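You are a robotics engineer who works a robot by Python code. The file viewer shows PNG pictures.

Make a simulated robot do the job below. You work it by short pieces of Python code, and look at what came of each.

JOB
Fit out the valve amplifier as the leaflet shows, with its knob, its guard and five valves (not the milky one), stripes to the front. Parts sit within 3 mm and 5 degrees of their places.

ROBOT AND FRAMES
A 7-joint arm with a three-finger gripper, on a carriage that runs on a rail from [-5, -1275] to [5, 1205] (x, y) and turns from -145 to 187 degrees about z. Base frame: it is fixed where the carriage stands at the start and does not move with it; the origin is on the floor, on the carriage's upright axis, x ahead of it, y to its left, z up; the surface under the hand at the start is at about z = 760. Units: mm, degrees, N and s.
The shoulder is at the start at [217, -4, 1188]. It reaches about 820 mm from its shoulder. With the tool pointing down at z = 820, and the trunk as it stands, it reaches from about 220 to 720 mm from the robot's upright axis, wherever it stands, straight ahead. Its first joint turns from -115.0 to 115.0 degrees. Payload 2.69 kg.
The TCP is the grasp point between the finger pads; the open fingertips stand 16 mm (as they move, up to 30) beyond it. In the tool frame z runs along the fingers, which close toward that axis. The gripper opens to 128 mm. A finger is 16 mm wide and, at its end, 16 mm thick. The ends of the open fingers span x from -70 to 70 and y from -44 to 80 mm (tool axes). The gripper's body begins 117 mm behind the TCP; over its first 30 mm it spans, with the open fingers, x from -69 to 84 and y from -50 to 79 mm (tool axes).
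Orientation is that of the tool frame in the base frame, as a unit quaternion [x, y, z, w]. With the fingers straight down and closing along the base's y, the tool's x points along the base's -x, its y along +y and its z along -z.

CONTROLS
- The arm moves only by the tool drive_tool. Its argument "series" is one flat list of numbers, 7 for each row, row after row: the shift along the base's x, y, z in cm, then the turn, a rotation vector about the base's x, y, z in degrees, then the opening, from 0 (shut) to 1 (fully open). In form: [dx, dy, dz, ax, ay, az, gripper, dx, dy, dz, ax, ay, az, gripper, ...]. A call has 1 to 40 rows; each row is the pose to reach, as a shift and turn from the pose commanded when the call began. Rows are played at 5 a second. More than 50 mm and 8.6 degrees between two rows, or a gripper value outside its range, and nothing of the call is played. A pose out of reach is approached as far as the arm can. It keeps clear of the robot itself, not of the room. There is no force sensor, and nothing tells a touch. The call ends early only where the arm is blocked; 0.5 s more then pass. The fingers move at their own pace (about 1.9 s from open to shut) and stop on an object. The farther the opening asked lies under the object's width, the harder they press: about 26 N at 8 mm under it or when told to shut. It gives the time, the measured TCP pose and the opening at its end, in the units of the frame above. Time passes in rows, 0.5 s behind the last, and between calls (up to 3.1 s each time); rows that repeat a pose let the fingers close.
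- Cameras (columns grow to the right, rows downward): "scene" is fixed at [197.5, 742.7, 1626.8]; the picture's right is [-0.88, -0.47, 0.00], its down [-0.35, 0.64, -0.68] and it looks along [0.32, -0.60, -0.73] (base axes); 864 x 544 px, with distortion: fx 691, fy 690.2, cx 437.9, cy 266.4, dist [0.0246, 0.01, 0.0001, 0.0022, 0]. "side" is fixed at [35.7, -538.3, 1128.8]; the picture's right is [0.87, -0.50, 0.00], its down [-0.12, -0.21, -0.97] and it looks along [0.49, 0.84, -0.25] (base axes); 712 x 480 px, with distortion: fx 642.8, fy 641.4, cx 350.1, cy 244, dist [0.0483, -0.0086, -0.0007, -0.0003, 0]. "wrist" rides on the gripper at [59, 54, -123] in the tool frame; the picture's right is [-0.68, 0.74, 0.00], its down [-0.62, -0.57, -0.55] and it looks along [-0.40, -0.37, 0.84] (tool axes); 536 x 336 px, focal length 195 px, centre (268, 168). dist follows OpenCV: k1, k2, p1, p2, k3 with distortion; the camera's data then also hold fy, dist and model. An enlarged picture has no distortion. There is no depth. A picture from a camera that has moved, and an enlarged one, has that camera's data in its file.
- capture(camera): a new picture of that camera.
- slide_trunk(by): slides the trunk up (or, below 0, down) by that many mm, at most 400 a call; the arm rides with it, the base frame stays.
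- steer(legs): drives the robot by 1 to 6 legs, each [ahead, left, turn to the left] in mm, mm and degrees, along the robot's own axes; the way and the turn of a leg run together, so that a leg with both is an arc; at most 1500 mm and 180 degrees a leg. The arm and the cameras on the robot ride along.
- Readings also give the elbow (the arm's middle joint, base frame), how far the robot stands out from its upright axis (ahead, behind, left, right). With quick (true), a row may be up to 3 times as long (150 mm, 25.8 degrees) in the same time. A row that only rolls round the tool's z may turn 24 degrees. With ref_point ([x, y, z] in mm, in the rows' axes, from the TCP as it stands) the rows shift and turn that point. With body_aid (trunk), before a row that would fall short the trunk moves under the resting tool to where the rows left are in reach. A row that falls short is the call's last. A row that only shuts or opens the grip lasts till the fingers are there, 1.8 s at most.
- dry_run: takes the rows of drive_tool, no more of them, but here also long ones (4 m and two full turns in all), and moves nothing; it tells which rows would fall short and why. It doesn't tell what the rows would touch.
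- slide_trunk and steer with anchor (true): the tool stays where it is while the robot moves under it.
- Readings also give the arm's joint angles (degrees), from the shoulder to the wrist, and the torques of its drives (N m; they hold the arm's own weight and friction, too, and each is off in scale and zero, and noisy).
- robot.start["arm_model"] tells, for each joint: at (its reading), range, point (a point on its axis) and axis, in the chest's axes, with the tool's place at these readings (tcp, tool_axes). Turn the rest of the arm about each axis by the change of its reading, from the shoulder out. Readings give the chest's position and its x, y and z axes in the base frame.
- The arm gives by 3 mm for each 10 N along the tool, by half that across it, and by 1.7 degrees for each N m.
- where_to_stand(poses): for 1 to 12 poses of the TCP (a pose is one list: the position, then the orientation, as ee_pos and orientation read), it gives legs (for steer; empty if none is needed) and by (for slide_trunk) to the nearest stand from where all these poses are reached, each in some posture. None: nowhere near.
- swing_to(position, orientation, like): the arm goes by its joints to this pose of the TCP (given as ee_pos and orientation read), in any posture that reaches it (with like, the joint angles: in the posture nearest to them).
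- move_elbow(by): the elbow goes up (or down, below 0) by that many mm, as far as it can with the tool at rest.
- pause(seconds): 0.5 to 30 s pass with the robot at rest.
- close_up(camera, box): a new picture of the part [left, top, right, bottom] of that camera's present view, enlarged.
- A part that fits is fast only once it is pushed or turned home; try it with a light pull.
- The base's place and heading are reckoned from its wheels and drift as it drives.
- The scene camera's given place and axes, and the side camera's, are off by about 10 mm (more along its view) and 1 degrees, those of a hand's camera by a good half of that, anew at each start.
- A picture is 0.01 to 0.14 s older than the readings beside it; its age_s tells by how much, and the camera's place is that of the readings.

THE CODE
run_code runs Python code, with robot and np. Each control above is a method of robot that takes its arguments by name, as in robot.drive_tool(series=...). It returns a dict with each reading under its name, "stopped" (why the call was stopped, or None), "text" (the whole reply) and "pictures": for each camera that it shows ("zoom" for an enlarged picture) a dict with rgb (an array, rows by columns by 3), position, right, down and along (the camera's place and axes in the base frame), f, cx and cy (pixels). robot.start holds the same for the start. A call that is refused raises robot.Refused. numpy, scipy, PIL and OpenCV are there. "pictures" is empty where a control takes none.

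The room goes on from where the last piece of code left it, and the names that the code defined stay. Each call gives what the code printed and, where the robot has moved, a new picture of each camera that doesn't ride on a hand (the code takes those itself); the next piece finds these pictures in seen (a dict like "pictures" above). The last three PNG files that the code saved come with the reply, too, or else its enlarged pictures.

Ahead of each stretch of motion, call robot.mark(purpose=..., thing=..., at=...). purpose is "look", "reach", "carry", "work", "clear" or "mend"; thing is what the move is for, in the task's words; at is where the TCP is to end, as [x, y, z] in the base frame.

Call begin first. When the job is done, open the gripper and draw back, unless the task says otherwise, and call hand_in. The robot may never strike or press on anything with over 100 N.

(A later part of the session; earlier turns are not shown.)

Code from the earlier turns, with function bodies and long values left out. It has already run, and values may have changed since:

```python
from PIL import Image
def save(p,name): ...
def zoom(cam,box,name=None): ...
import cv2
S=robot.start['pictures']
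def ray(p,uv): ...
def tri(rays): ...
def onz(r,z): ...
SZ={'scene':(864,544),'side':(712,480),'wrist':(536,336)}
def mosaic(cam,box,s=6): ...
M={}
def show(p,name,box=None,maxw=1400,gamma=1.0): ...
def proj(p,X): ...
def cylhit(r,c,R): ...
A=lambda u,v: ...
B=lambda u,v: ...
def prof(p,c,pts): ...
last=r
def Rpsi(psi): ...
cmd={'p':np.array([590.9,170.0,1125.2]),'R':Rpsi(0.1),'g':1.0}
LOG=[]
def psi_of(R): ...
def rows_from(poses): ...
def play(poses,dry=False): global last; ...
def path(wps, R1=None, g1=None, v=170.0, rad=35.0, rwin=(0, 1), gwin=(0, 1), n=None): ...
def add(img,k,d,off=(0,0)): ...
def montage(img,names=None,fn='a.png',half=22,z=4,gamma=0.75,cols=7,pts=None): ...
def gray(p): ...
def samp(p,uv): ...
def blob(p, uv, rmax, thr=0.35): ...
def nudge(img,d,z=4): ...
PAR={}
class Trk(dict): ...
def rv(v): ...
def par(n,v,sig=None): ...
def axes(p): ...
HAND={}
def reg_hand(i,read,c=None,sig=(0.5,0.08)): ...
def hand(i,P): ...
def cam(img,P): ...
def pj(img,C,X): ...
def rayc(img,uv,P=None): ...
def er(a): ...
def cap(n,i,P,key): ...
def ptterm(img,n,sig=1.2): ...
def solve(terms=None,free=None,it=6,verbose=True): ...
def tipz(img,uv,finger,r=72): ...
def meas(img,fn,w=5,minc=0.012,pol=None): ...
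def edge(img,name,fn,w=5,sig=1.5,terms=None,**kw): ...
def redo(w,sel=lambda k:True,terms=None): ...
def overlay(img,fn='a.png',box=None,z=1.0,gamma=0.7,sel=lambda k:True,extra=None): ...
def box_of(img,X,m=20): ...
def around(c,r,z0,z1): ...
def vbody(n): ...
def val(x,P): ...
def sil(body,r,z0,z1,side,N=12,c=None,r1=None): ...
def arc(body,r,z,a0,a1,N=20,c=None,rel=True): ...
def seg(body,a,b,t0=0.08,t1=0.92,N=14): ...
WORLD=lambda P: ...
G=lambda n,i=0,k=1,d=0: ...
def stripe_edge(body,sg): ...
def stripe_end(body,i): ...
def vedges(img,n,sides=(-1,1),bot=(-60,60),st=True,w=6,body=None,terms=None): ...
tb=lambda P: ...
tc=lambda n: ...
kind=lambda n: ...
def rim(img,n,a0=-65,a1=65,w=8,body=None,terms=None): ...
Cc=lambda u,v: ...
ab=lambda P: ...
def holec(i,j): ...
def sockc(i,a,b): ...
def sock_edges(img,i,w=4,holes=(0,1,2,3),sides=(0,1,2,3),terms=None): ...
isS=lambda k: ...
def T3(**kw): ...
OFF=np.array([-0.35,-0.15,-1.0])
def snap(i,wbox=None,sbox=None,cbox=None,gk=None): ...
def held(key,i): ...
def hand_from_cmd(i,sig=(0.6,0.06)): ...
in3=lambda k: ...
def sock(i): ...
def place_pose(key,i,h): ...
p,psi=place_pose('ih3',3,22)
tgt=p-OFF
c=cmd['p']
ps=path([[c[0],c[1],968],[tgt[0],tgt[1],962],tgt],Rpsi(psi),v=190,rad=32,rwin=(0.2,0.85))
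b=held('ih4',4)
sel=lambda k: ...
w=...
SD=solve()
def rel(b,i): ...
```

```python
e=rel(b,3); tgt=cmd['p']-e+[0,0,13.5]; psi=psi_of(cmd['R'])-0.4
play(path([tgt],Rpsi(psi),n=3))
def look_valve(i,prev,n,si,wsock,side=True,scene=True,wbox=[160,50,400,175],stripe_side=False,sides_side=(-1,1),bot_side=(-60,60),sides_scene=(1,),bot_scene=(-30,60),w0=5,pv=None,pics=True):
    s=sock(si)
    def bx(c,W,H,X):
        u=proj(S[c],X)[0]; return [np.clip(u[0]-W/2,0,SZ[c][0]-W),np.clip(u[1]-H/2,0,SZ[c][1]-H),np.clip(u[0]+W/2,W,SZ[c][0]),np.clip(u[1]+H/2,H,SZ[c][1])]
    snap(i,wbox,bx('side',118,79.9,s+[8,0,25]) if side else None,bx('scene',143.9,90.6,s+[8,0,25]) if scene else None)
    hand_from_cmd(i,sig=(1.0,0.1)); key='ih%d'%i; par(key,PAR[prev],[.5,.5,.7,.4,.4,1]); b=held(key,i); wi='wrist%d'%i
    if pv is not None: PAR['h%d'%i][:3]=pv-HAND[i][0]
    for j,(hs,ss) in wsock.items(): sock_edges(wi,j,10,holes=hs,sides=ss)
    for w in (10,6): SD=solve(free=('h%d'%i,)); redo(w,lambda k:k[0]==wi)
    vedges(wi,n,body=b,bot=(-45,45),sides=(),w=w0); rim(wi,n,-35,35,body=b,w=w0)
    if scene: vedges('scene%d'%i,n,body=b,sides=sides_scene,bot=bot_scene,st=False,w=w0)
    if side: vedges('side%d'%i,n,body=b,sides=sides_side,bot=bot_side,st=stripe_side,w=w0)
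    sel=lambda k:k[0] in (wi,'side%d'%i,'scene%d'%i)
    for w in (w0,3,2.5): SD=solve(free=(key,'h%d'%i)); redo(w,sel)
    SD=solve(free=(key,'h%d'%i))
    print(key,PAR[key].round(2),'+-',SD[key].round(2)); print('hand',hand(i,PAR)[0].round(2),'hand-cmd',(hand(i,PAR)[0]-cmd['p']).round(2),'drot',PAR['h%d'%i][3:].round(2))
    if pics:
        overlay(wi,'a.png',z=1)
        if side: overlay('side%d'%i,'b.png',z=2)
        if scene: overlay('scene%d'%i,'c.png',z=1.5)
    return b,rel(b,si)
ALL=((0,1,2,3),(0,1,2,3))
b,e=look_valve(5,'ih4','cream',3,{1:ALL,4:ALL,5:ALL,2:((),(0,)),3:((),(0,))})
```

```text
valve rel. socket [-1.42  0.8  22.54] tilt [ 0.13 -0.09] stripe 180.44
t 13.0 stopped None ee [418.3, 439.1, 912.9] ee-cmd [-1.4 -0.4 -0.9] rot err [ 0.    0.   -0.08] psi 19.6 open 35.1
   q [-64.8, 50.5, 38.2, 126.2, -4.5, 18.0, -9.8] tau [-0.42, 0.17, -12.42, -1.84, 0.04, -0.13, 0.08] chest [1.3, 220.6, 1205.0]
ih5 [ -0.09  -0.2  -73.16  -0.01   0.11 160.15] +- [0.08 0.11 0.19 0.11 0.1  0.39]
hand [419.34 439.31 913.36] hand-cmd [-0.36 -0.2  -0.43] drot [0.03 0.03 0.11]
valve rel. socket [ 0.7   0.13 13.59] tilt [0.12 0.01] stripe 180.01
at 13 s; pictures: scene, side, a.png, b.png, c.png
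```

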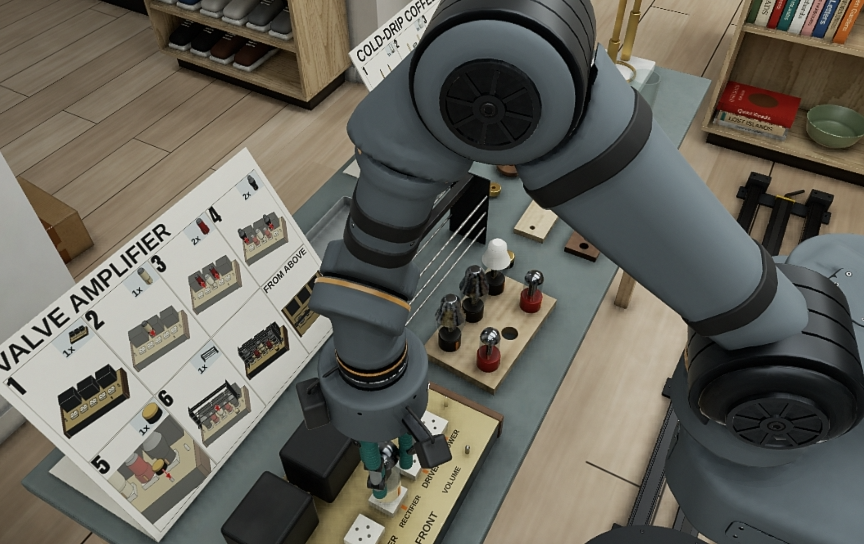

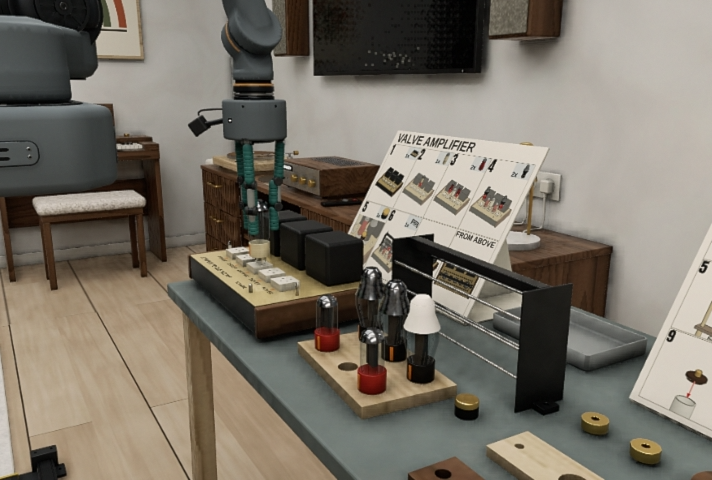

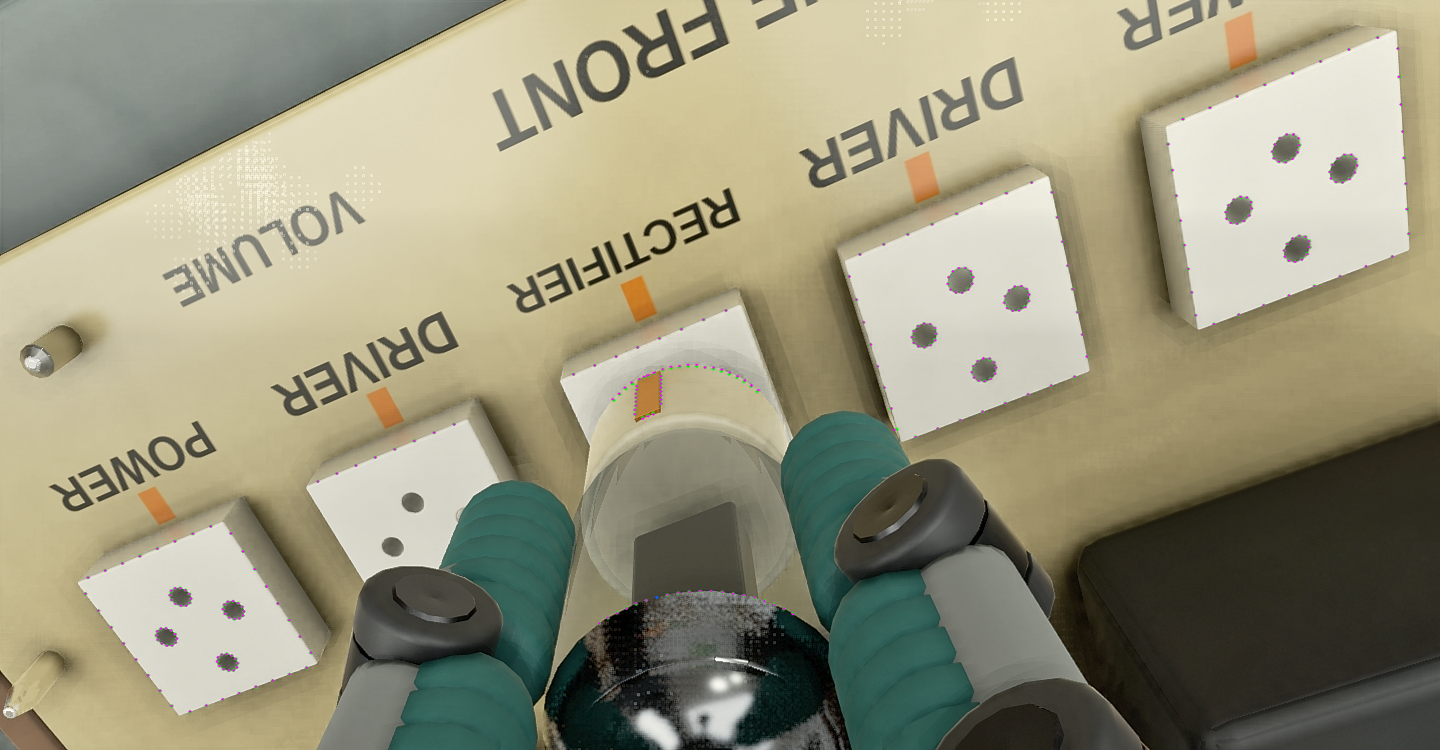

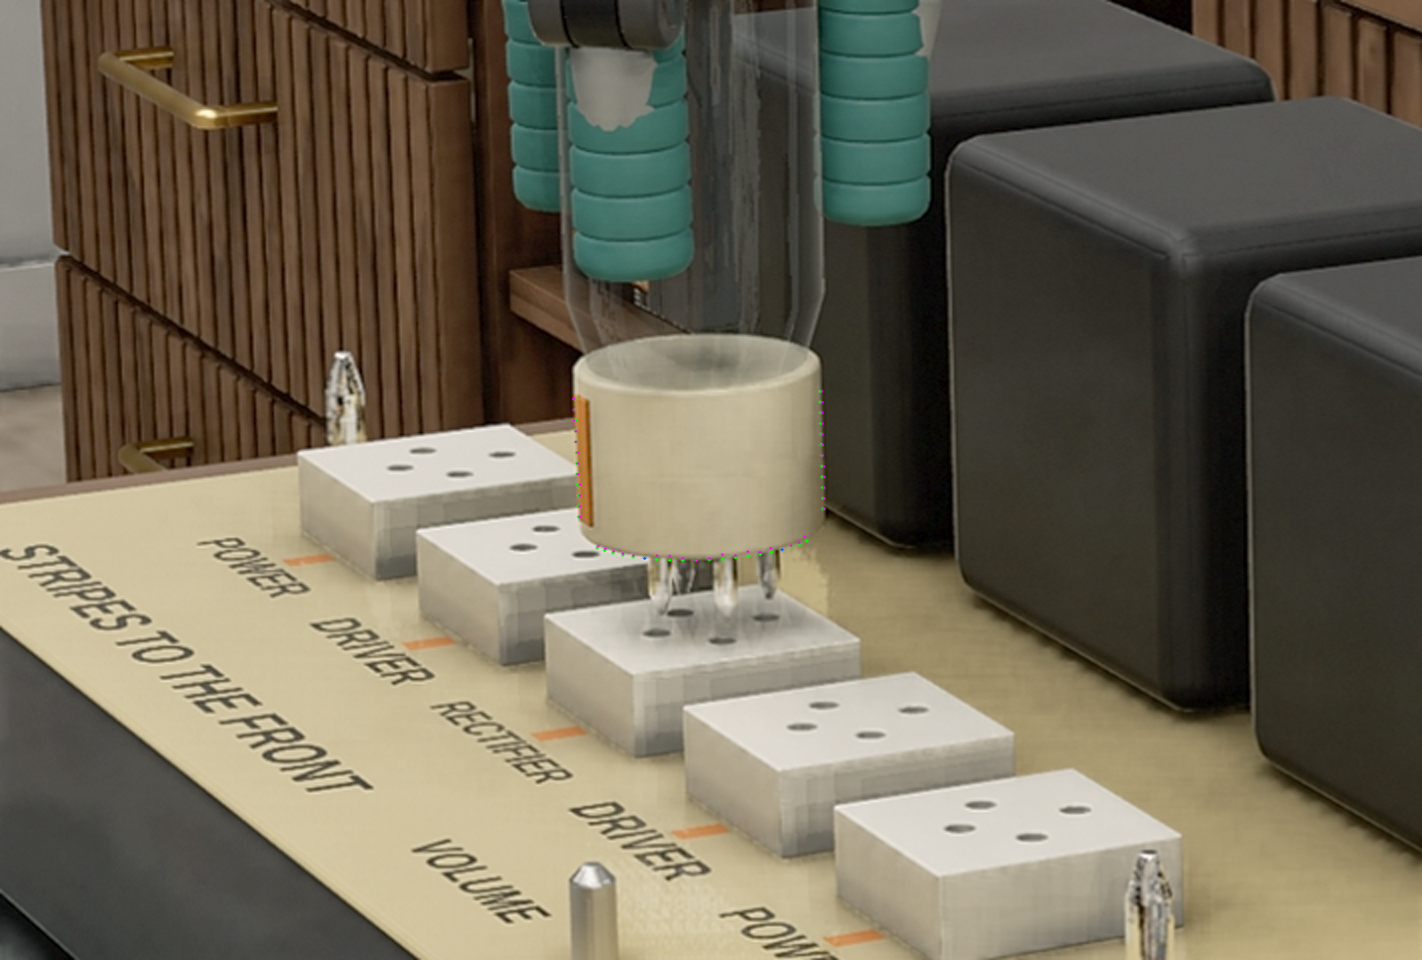

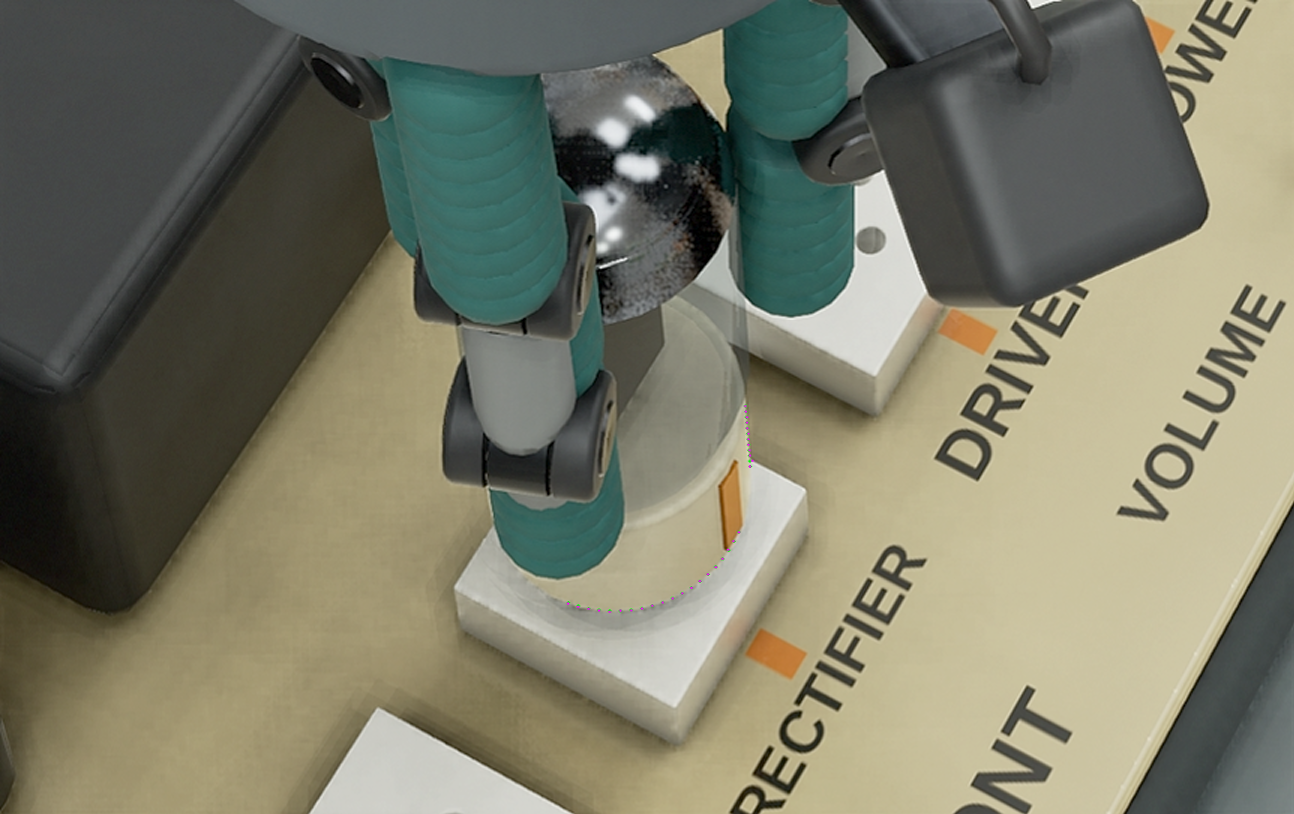

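```python
AM=robot.start['arm_model']
def fk(q):
    pts=[np.array(x,float) for x in AM['point']]; ax=[np.array(x,float) for x in AM['axis']]; tcp=np.array(AM['tcp'],float)
    for i in range(7):
        R=rv(ax[i]*(q[i]-AM['at'][i])); c=pts[i]
        for j in range(i+1,7): pts[j]=c+R@(pts[j]-c); ax[j]=R@ax[j]
        tcp=c+R@(tcp-c)
    return pts,ax,tcp
def force(r,ref):
    pts,ax,tcp=fk(r['joint angles']); J=np.array([np.cross(ax[i],tcp-pts[i])/1000 for i in range(7)])
    dt=np.array(r['joint torques'])-np.array(ref['joint torques'])
    F=-np.linalg.lstsq(J,dt,rcond=None)[0]; print('force on the hand about',F.round(1),'N'); return F
ref=last
robot.mark(purpose='work',thing='press the cream rectifier valve home',at=[float(x) for x in (cmd['p']-e).round(1)])
c=cmd['p']+[-0.55,-0.1,0]; zseat=cmd['p'][2]-e[2]; Rr=cmd['R']; g=cmd['g']
ps=[(np.array([c[0],c[1],zseat+h]),Rr,g) for h in (12.3,10,7,4,1,-2,-4,-5)]
play(ps); force(last,ref)
b,e=look_valve(6,'ih5','cream',3,{1:ALL,4:ALL,5:ALL,2:((),(0,))},w0=8,pv=np.array(last['ee_pos']))
```

```text
t 14.9 stopped None ee [418.8, 438.0, 899.5] ee-cmd [-0.3 -1.4  4.3] rot err [ 0.13 -0.09  0.03] psi 19.7 open 35.1
   q [-65.1, 50.8, 41.0, 126.0, -3.6, 14.9, -9.2] tau [0.42, -0.46, -7.23, -0.97, 0.1, 0.14, -0.02] chest [-0.2, 221.0, 1205.4]
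force on the hand about [-1.2  0.  18.2] N
ih6 [  0.24  -0.08 -73.39   0.03  -0.28 160.29] +- [0.08 0.11 0.17 0.11 0.09 0.4 ]
hand [418.21 438.87 899.57] hand-cmd [-0.93 -0.54  4.37] drot [-0.03  0.01  0.04]
valve rel. socket [-0.01  0.   -0.43] tilt [-0.34 -0.23] stripe 180.19
at 15 s; pictures: scene, side, a.png, b.png, c.png
```

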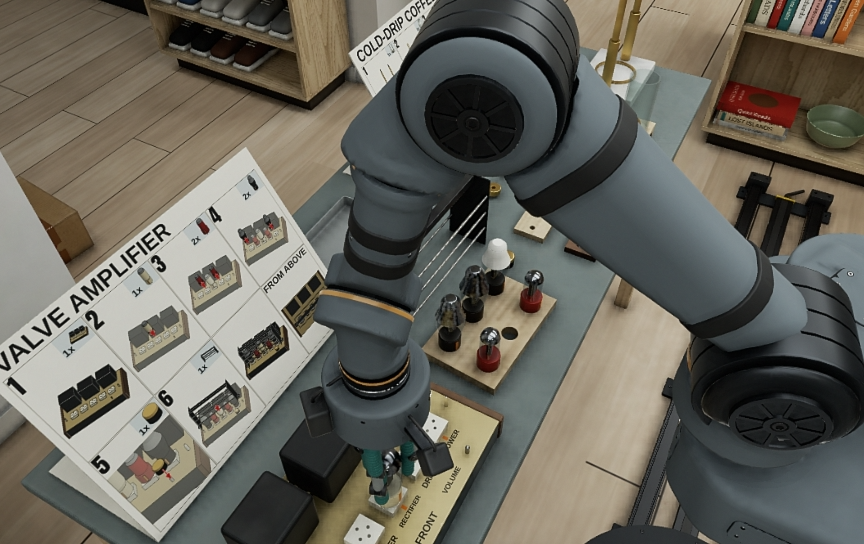

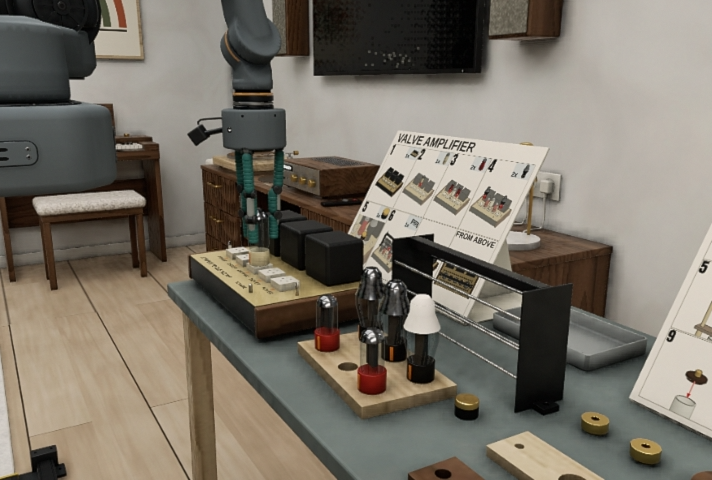

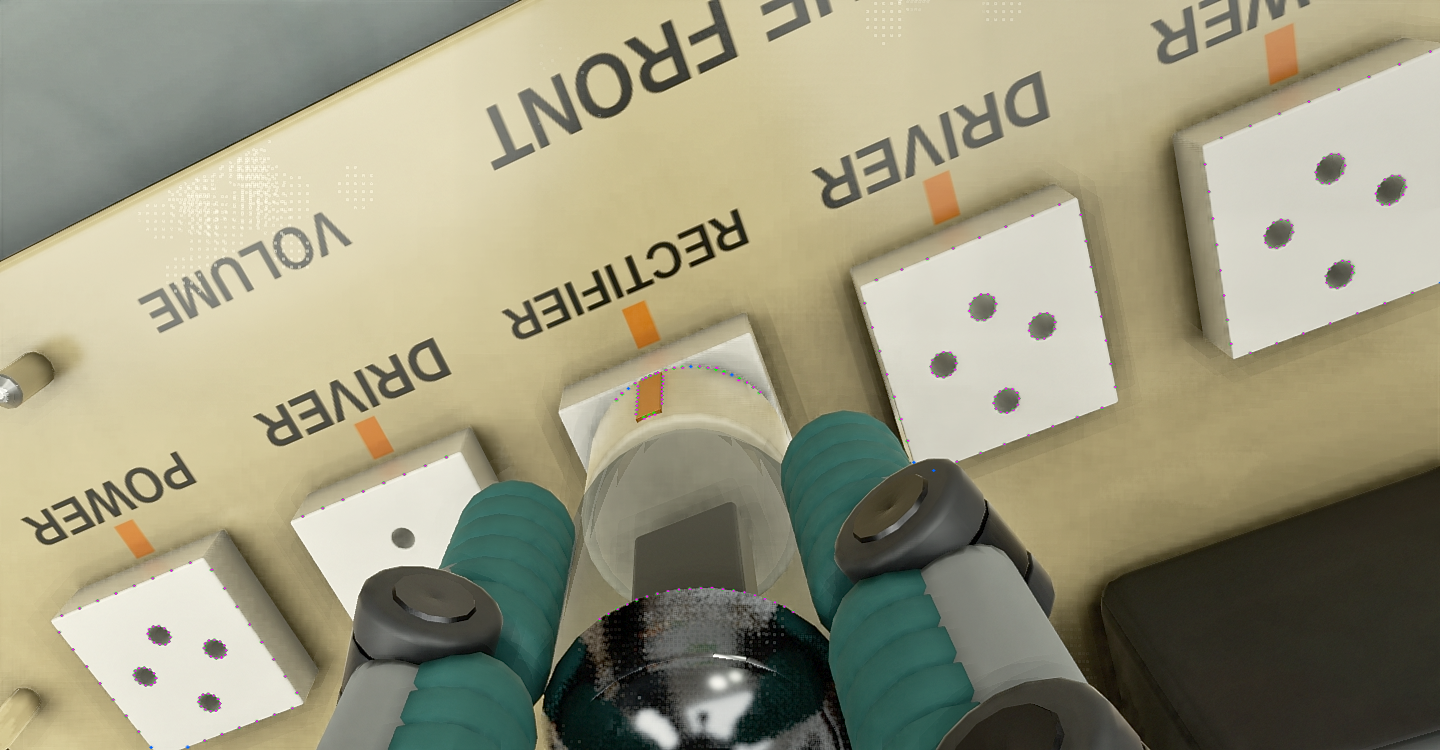

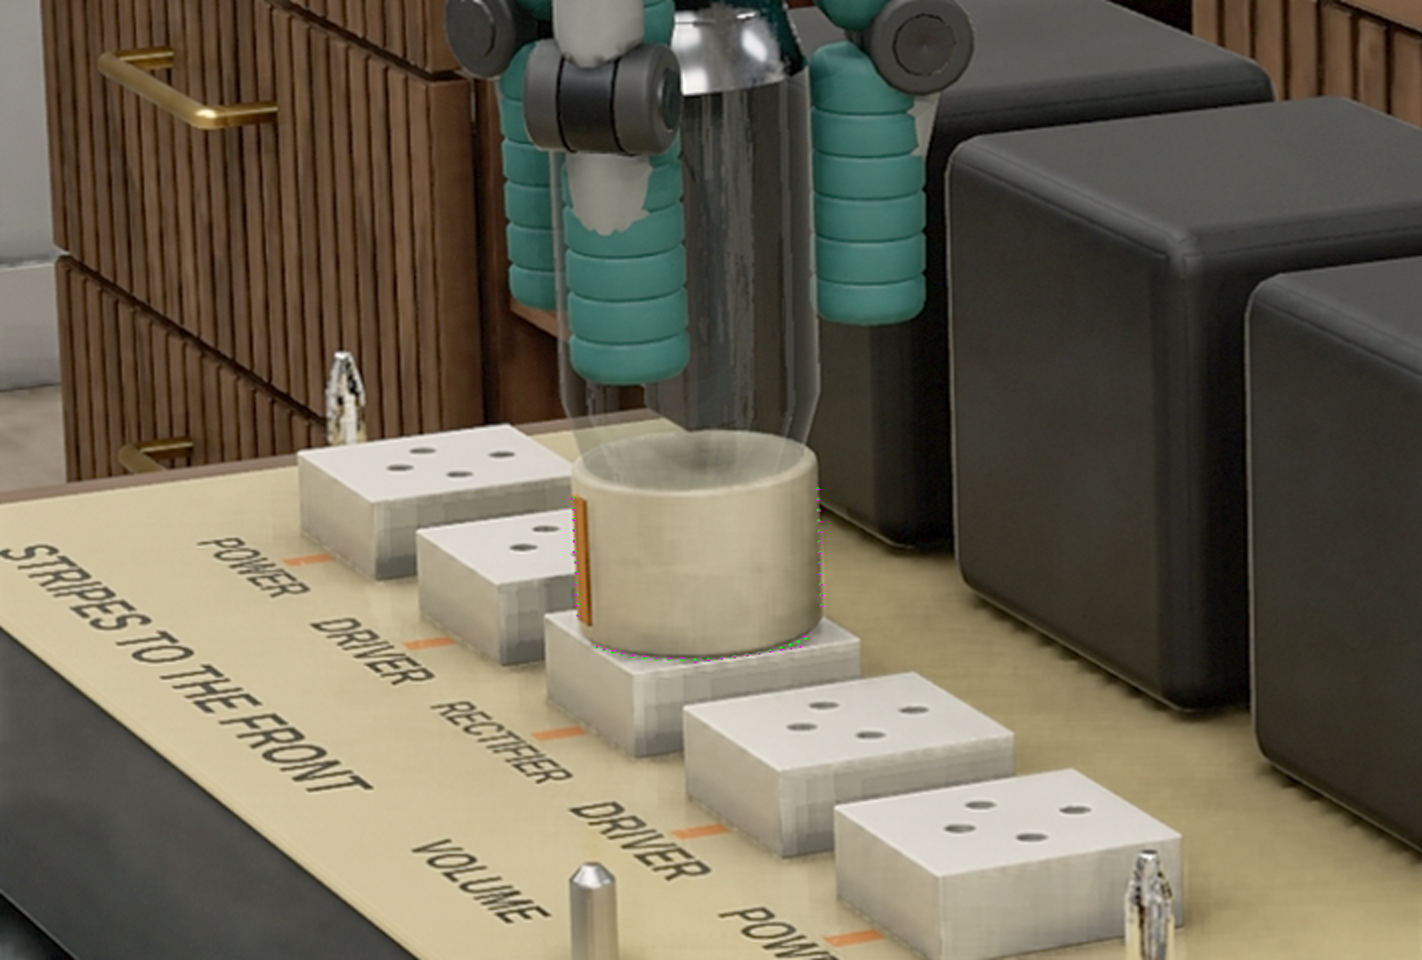

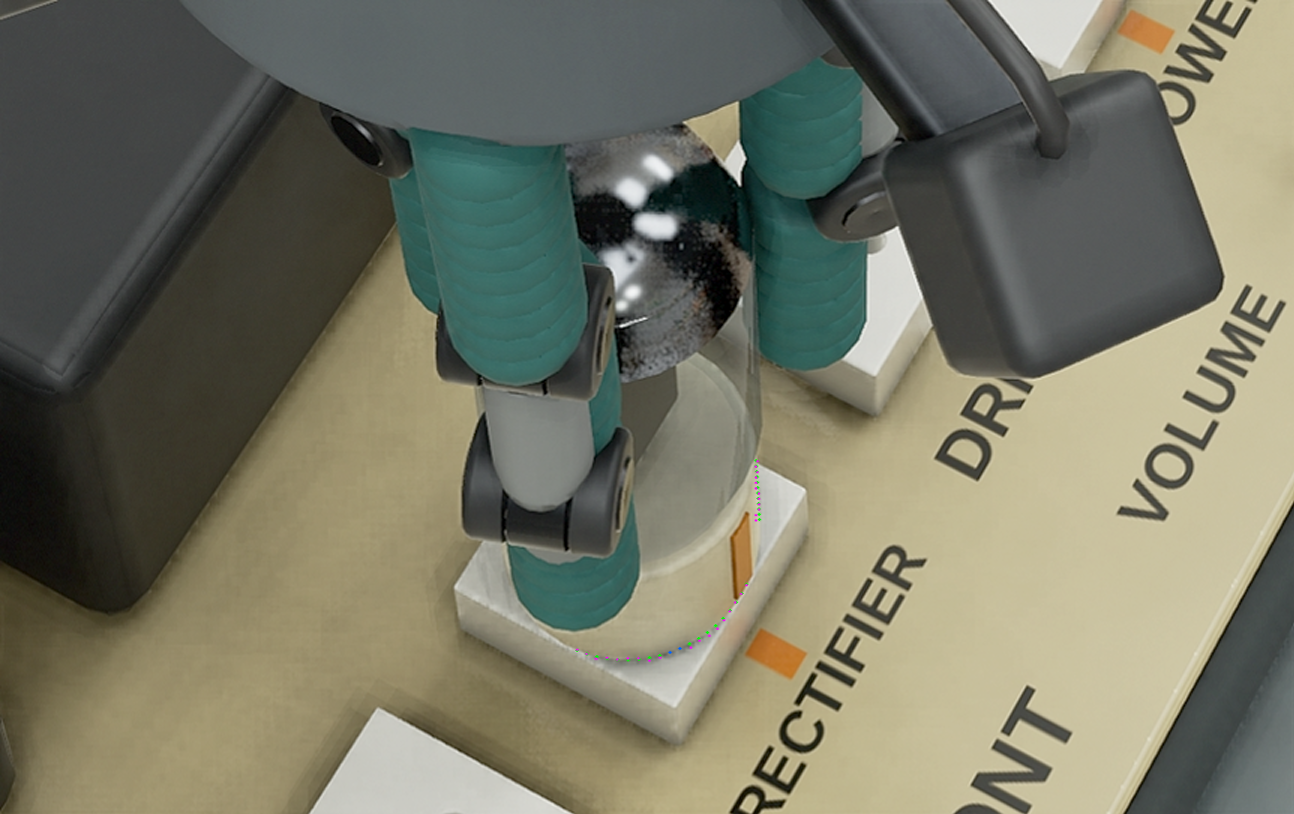

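```python
robot.mark(purpose='work',thing='light pull on the cream rectifier valve',at=[418.6,439.0,901.0])
ps=[(np.array([c[0],c[1],zseat+h]),Rr,g) for h in (-2,0.3,1.3)]
play(ps); force(last,ref)
b,e=look_valve(7,'ih6','cream',3,{1:ALL,4:ALL,5:ALL,2:((),(0,))},w0=6,pv=hand(6,PAR)[0],pics=False)
a_=np.hstack([M['side6']['rgb'][150:380,240:460],M['side7']['rgb'][150:380,240:460]]); Image.fromarray(cv2.resize(a_,None,fx=3,fy=3,interpolation=cv2.INTER_CUBIC)).save('a.png')
```

```text
t 15.6 stopped None ee [419.1, 438.2, 899.4] ee-cmd [-0.  -1.2 -2.1] rot err [0.   0.   0.15] psi 19.8 open 35.1
   q [-65.0, 50.8, 40.8, 126.2, -3.8, 15.0, -9.1] tau [-0.28, -0.17, -13.55, -1.93, -0.02, 0.06, 0.14] chest [0.1, 221.3, 1204.6]
force on the hand about [ 0.5  0.  -4.2] N
ih7 [  0.11  -0.11 -73.38   0.    -0.12 160.26] +- [0.08 0.1  0.17 0.11 0.09 0.38]
hand [418.46 439.06 899.5 ] hand-cmd [-0.69 -0.35 -2.  ] drot [ 0.05  0.01 -0.07]
valve rel. socket [-0.    0.05 -0.49] tilt [-0.11 -0.09] stripe 180.16
at 16 s; pictures: scene, side, a.png
```

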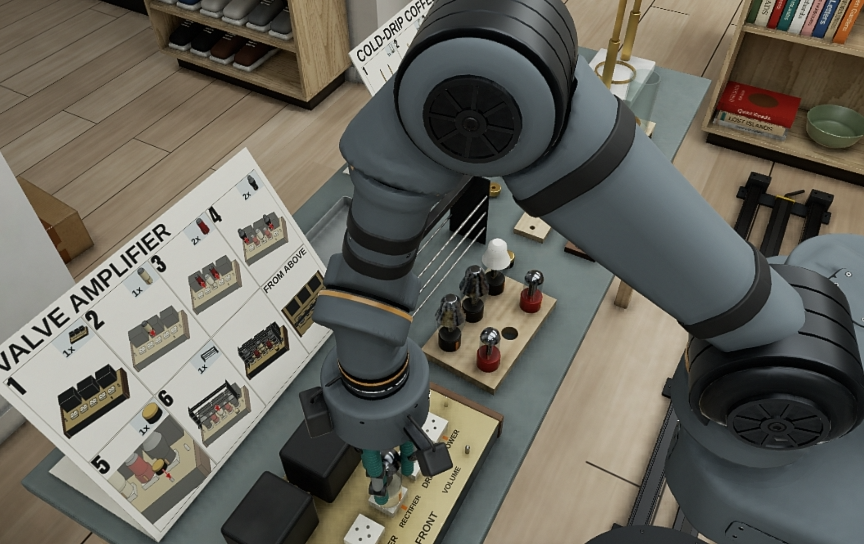

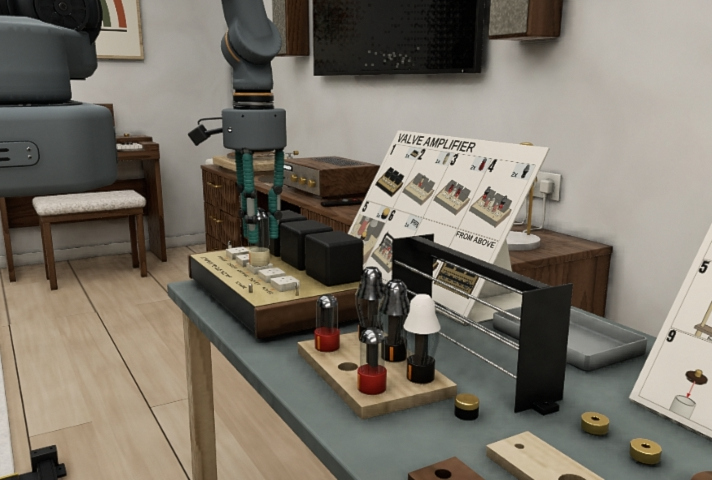

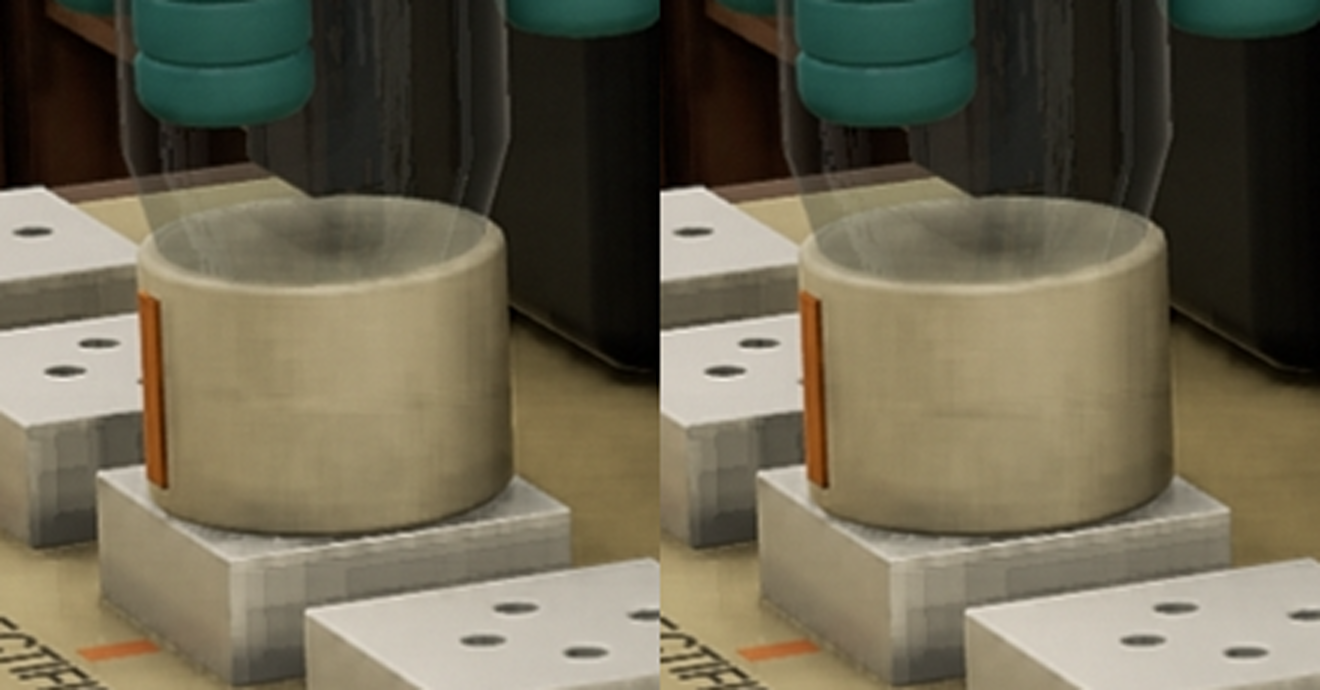

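```python
for i,l in ((2,0),(3,1),(4,2),(5,3)): print(i,(hand(i,PAR)[0]-LOG[l][0]).round(2))
print({n:PAR[n].round(2) for n in PAR if n[:2]=='v_' or n=='z_tray'})
OFF=np.mean([hand(i,PAR)[0]-LOG[l][0] for i,l in ((2,0),(3,1),(4,2),(5,3))],0); print('OFF',OFF.round(2))
c=cmd['p'].copy()
robot.mark(purpose='clear',thing='cream rectifier valve',at=[float(c[0]),float(c[1]),965.])
ps=[(c,cmd['R'],46/128)]; cmd['g']=46/128
ps+=path([[c[0],c[1],965]],v=150)
play(ps)
tgt=np.array([*PAR['v_red_l'][:2],PAR['z_tray'][0]+60])-OFF
psi_pick=60+PAR['v_red_l'][2]-179.85
robot.mark(purpose='reach',thing='first red driver valve',at=[float(x) for x in (tgt+OFF).round(1)])
ps=path([[tgt[0],tgt[1],945],tgt],Rpsi(psi_pick),43/128,v=180,rad=50,rwin=(0.03,0.7),gwin=(0.1,0.5))
ps+=[(tgt,ps[-1][1],43/128),(tgt,ps[-1][1],23/128)]
for p_,R_,g_ in ps[::2]: print(p_.round(0),round(psi_of(R_)))
play(ps,dry=True)
```

```text
2 [ 0.26 -0.03 -1.01]
3 [-0.33 -1.19 -0.77]
4 [-1.22 -0.38 -0.06]
5 [-0.36 -0.2  -0.43]
{'z_tray': array([774.95]), 'v_cream': array([403.01, 111.67, 134.78]), 'v_red_l': array([408.37, 177.58, 200.35]), 'v_red_r': array([397.52,  45.73, 174.8 ]), 'v_blk_l': array([474.35, 172.16, 155.37]), 'v_blk_m': array([469.06, 106.26, 225.28]), 'v_milky': array([463.56,  40.25, 185.22])}
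OFF [-0.41 -0.45 -0.57]
t 17.5 stopped None ee [417.9, 437.4, 962.6] ee-cmd [-1.2 -2.  -2.4] rot err [ 0.02 -0.11  0.15] psi 19.8 open 45.0
   q [-62.9, 47.9, 28.2, 127.1, -7.3, 28.4, -11.8] tau [0.24, 0.15, -10.79, -2.82, 0.04, 0.01, 0.04] chest [-0.0, 221.3, 1204.8]
[419. 436. 965.] 20
[418. 413. 963.] 24
[417. 373. 960.] 34
[414. 321. 956.] 47
[412. 263. 951.] 62
[410. 205. 944.] 77
[409. 178. 902.] 81
[409. 178. 862.] 81
[409. 178. 839.] 81
[409. 178. 836.] 81
20 rows: every row is in reach
at 18 s; pictures: scene, side
```

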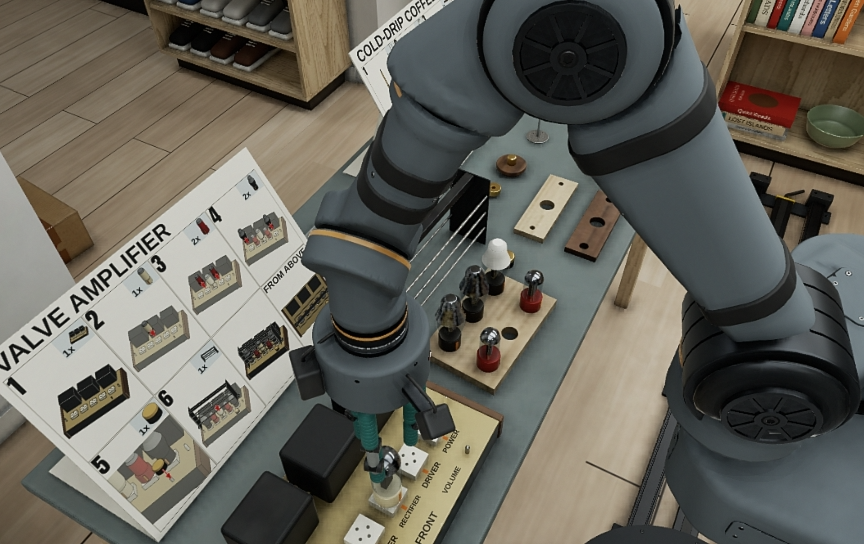

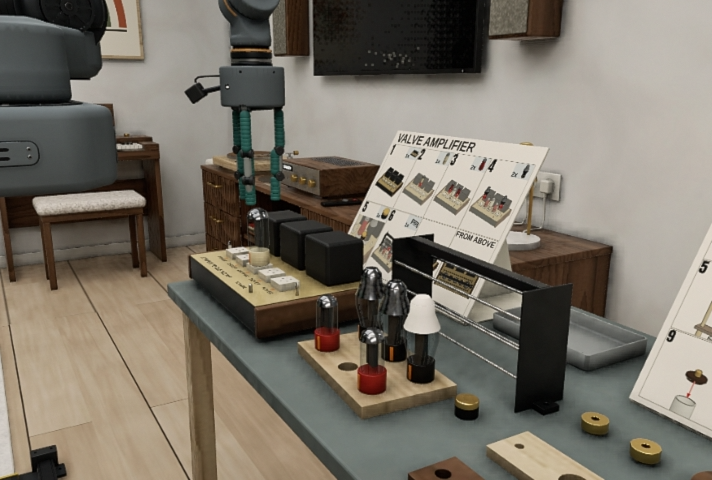

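```python
ps=path([[tgt[0],tgt[1],945],tgt],Rpsi(psi_pick),v=180,rad=50,rwin=(0.03,0.7))
ps+=[(tgt,ps[-1][1],46/128),(tgt,ps[-1][1],23/128)]
play(ps)
def look_pick(i,n,hgrip,az,side=True,scene=True,w0=6,vis=dict()):
    c=np.r_[PAR['v_'+n][:2],PAR['z_tray'][0]]
    def bx(cn,W,H,X):
        u=proj(S[cn],X)[0]; return [u[0]-W/2,u[1]-H/2,u[0]+W/2,u[1]+H/2]
    snap(i,[215,60,335,190],bx('side',118,79.9,c+[8,0,40]) if side else None,bx('scene',143.9,90.6,c+[8,0,40]) if scene else None)
    hand_from_cmd(i,sig=(0.8,0.08)); key='ih%d'%i; par(key,[0,-0.2,-hgrip,0,0,az],[.5,.5,1,.5,.5,2]); b=held(key,i); wi='wrist%d'%i
    vedges(wi,n,body=b,bot=(-45,45),sides=(),w=w0); rim(wi,n,-35,35,body=b,w=w0)
    for w in (w0,3,2.5): SD=solve(free=(key,)); redo(w,lambda k:k[0]==wi)
    SD=solve(free=(key,)); print(key,PAR[key].round(2),'+-',SD[key].round(2))
    overlay(wi,'a.png',z=1.3)
    if side: show(M['side%d'%i],'b.png')
    if scene: show(M['scene%d'%i],'c.png')
    return b
b=look_pick(8,'red_l',60,179.85-60)
```

```text
t 22.7 stopped None ee [408.0, 177.2, 834.2] ee-cmd [-0.8 -0.8 -1.3] rot err [-0.09 -0.07 -0.07] psi 80.4 open 28.5
   q [-47.7, 81.4, 53.6, 125.7, 3.7, 0.8, -118.1] tau [-0.31, 0.04, -12.99, -1.1, 0.02, 0.04, 0.03] chest [1.3, 220.7, 1206.5]
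ih8 [  0.22   0.11 -60.02   0.01   0.07 119.46] +- [0.23 0.19 0.79 0.18 0.18 0.55]
at 23 s; pictures: scene, side, a.png, b.png, c.png
```

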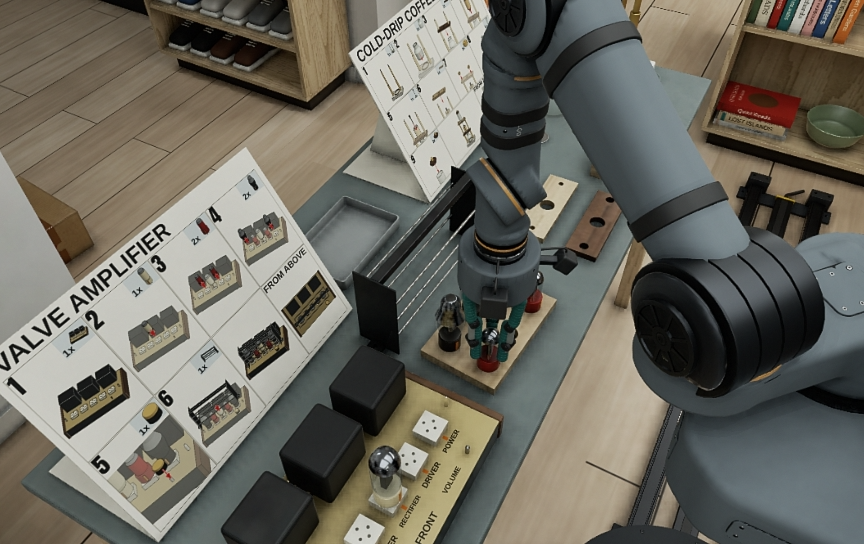

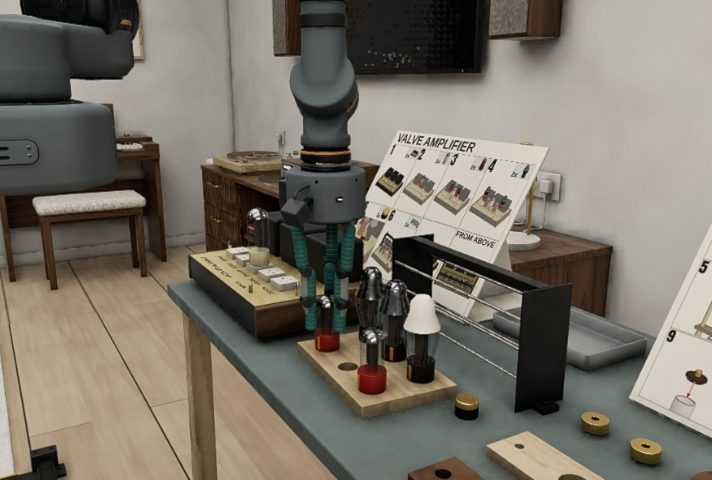

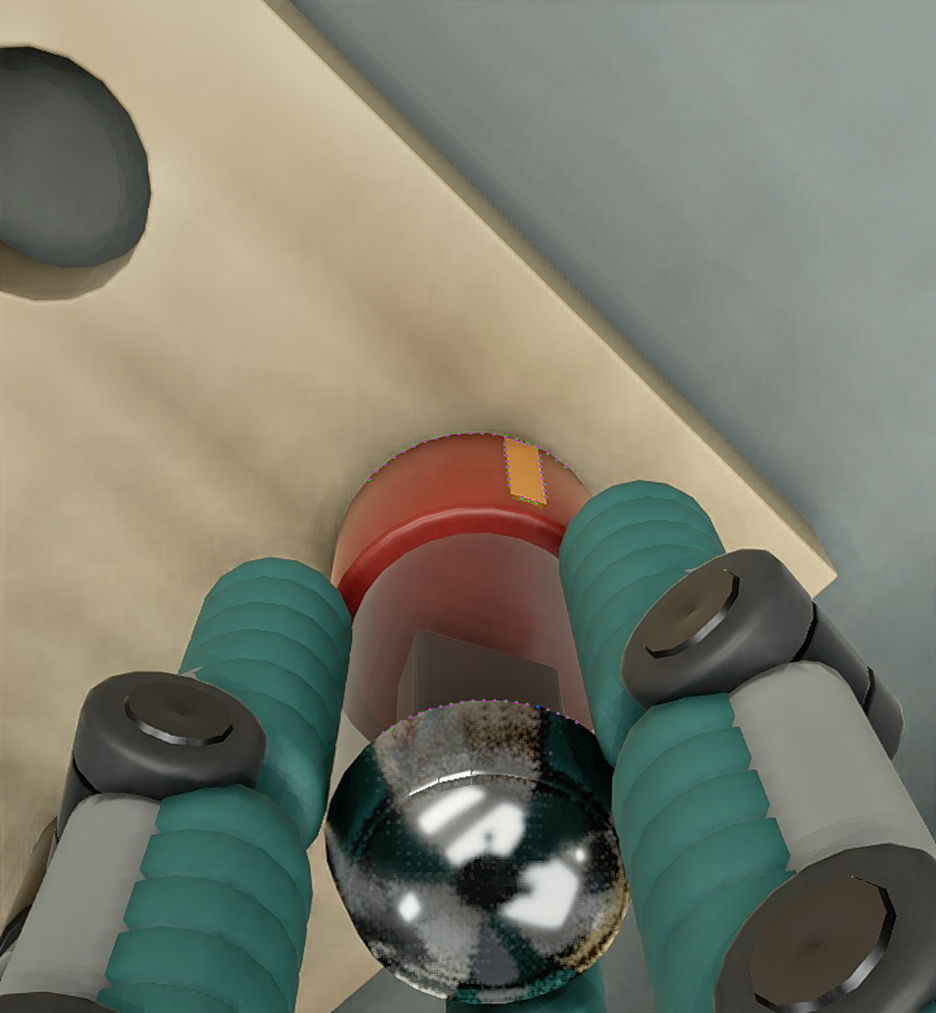

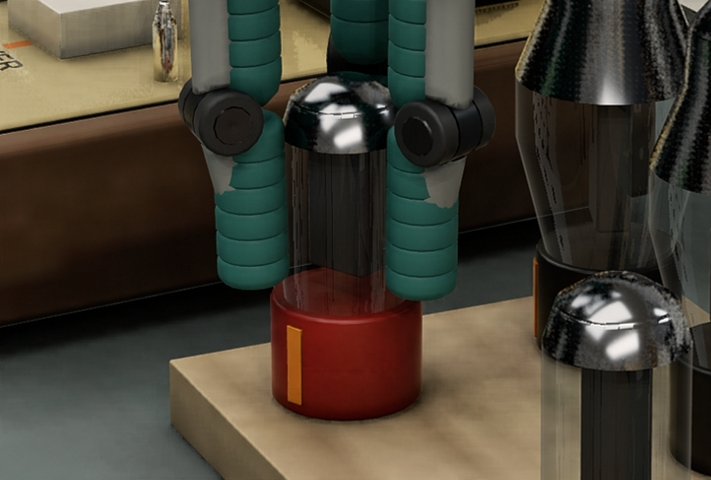

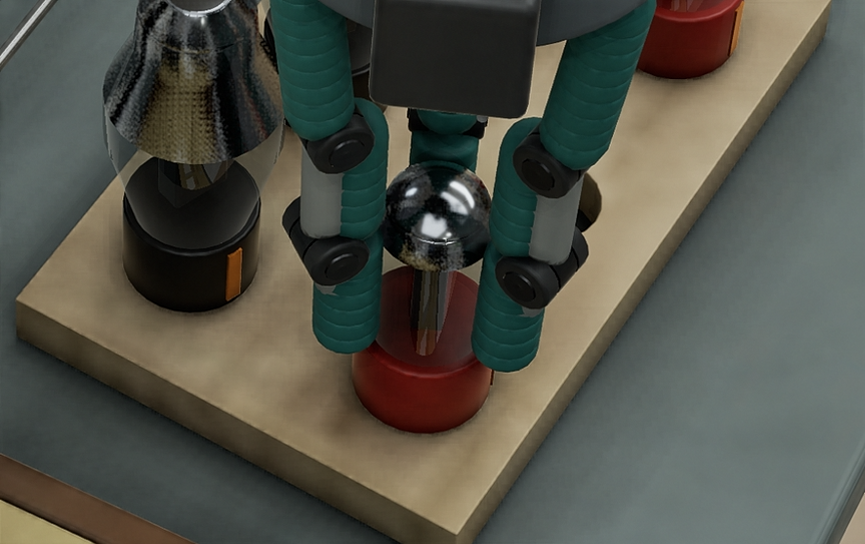

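```python
p,psi=place_pose('ih8',2,14.5); tgt=p-OFF; print(tgt,psi)
c=cmd['p']
robot.mark(purpose='carry',thing='first red driver valve',at=[float(x) for x in place_pose('ih8',2,0)[0].round(1)])
ps=path([[c[0],c[1],932],[tgt[0],tgt[1],932],tgt],Rpsi(psi),v=170,rad=45,rwin=(0.15,0.85))
play(ps,dry=True); play(ps)
b,e=look_valve(9,'ih8','red_l',2,{1:ALL,4:((0,),(0,)),5:ALL,2:((),(0,)),3:((),(0,))},wbox=[160,50,430,185],w0=7,sides_scene=(),bot_scene=(20,70))
```

```text
[418.84969309 387.10761224 901.69526   ] 60.385070549467315
14 rows: every row is in reach
t 26.0 stopped None ee [416.9, 386.3, 903.1] ee-cmd [-1.9 -0.8  1.4] rot err [ 0.16 -0.04  0.28] psi 60.7 open 28.5
   q [-75.5, 73.3, 42.7, 121.5, -4.4, 18.2, -63.1] tau [0.14, -0.09, -13.1, -2.0, -0.03, 0.03, 0.1] chest [0.8, 220.6, 1208.2]
ih9 [  0.25   0.12 -60.15   0.05   0.08 119.71] +- [0.14 0.1  0.24 0.13 0.14 0.42]
hand [417.53 386.74 900.73] hand-cmd [-1.32 -0.37 -0.96] drot [-0.04  0.01  0.07]
valve rel. socket [-0.88  0.24 13.98] tilt [ 0.06 -0.08] stripe 180.61
at 26 s; pictures: scene, side, a.png, b.png, c.png
```

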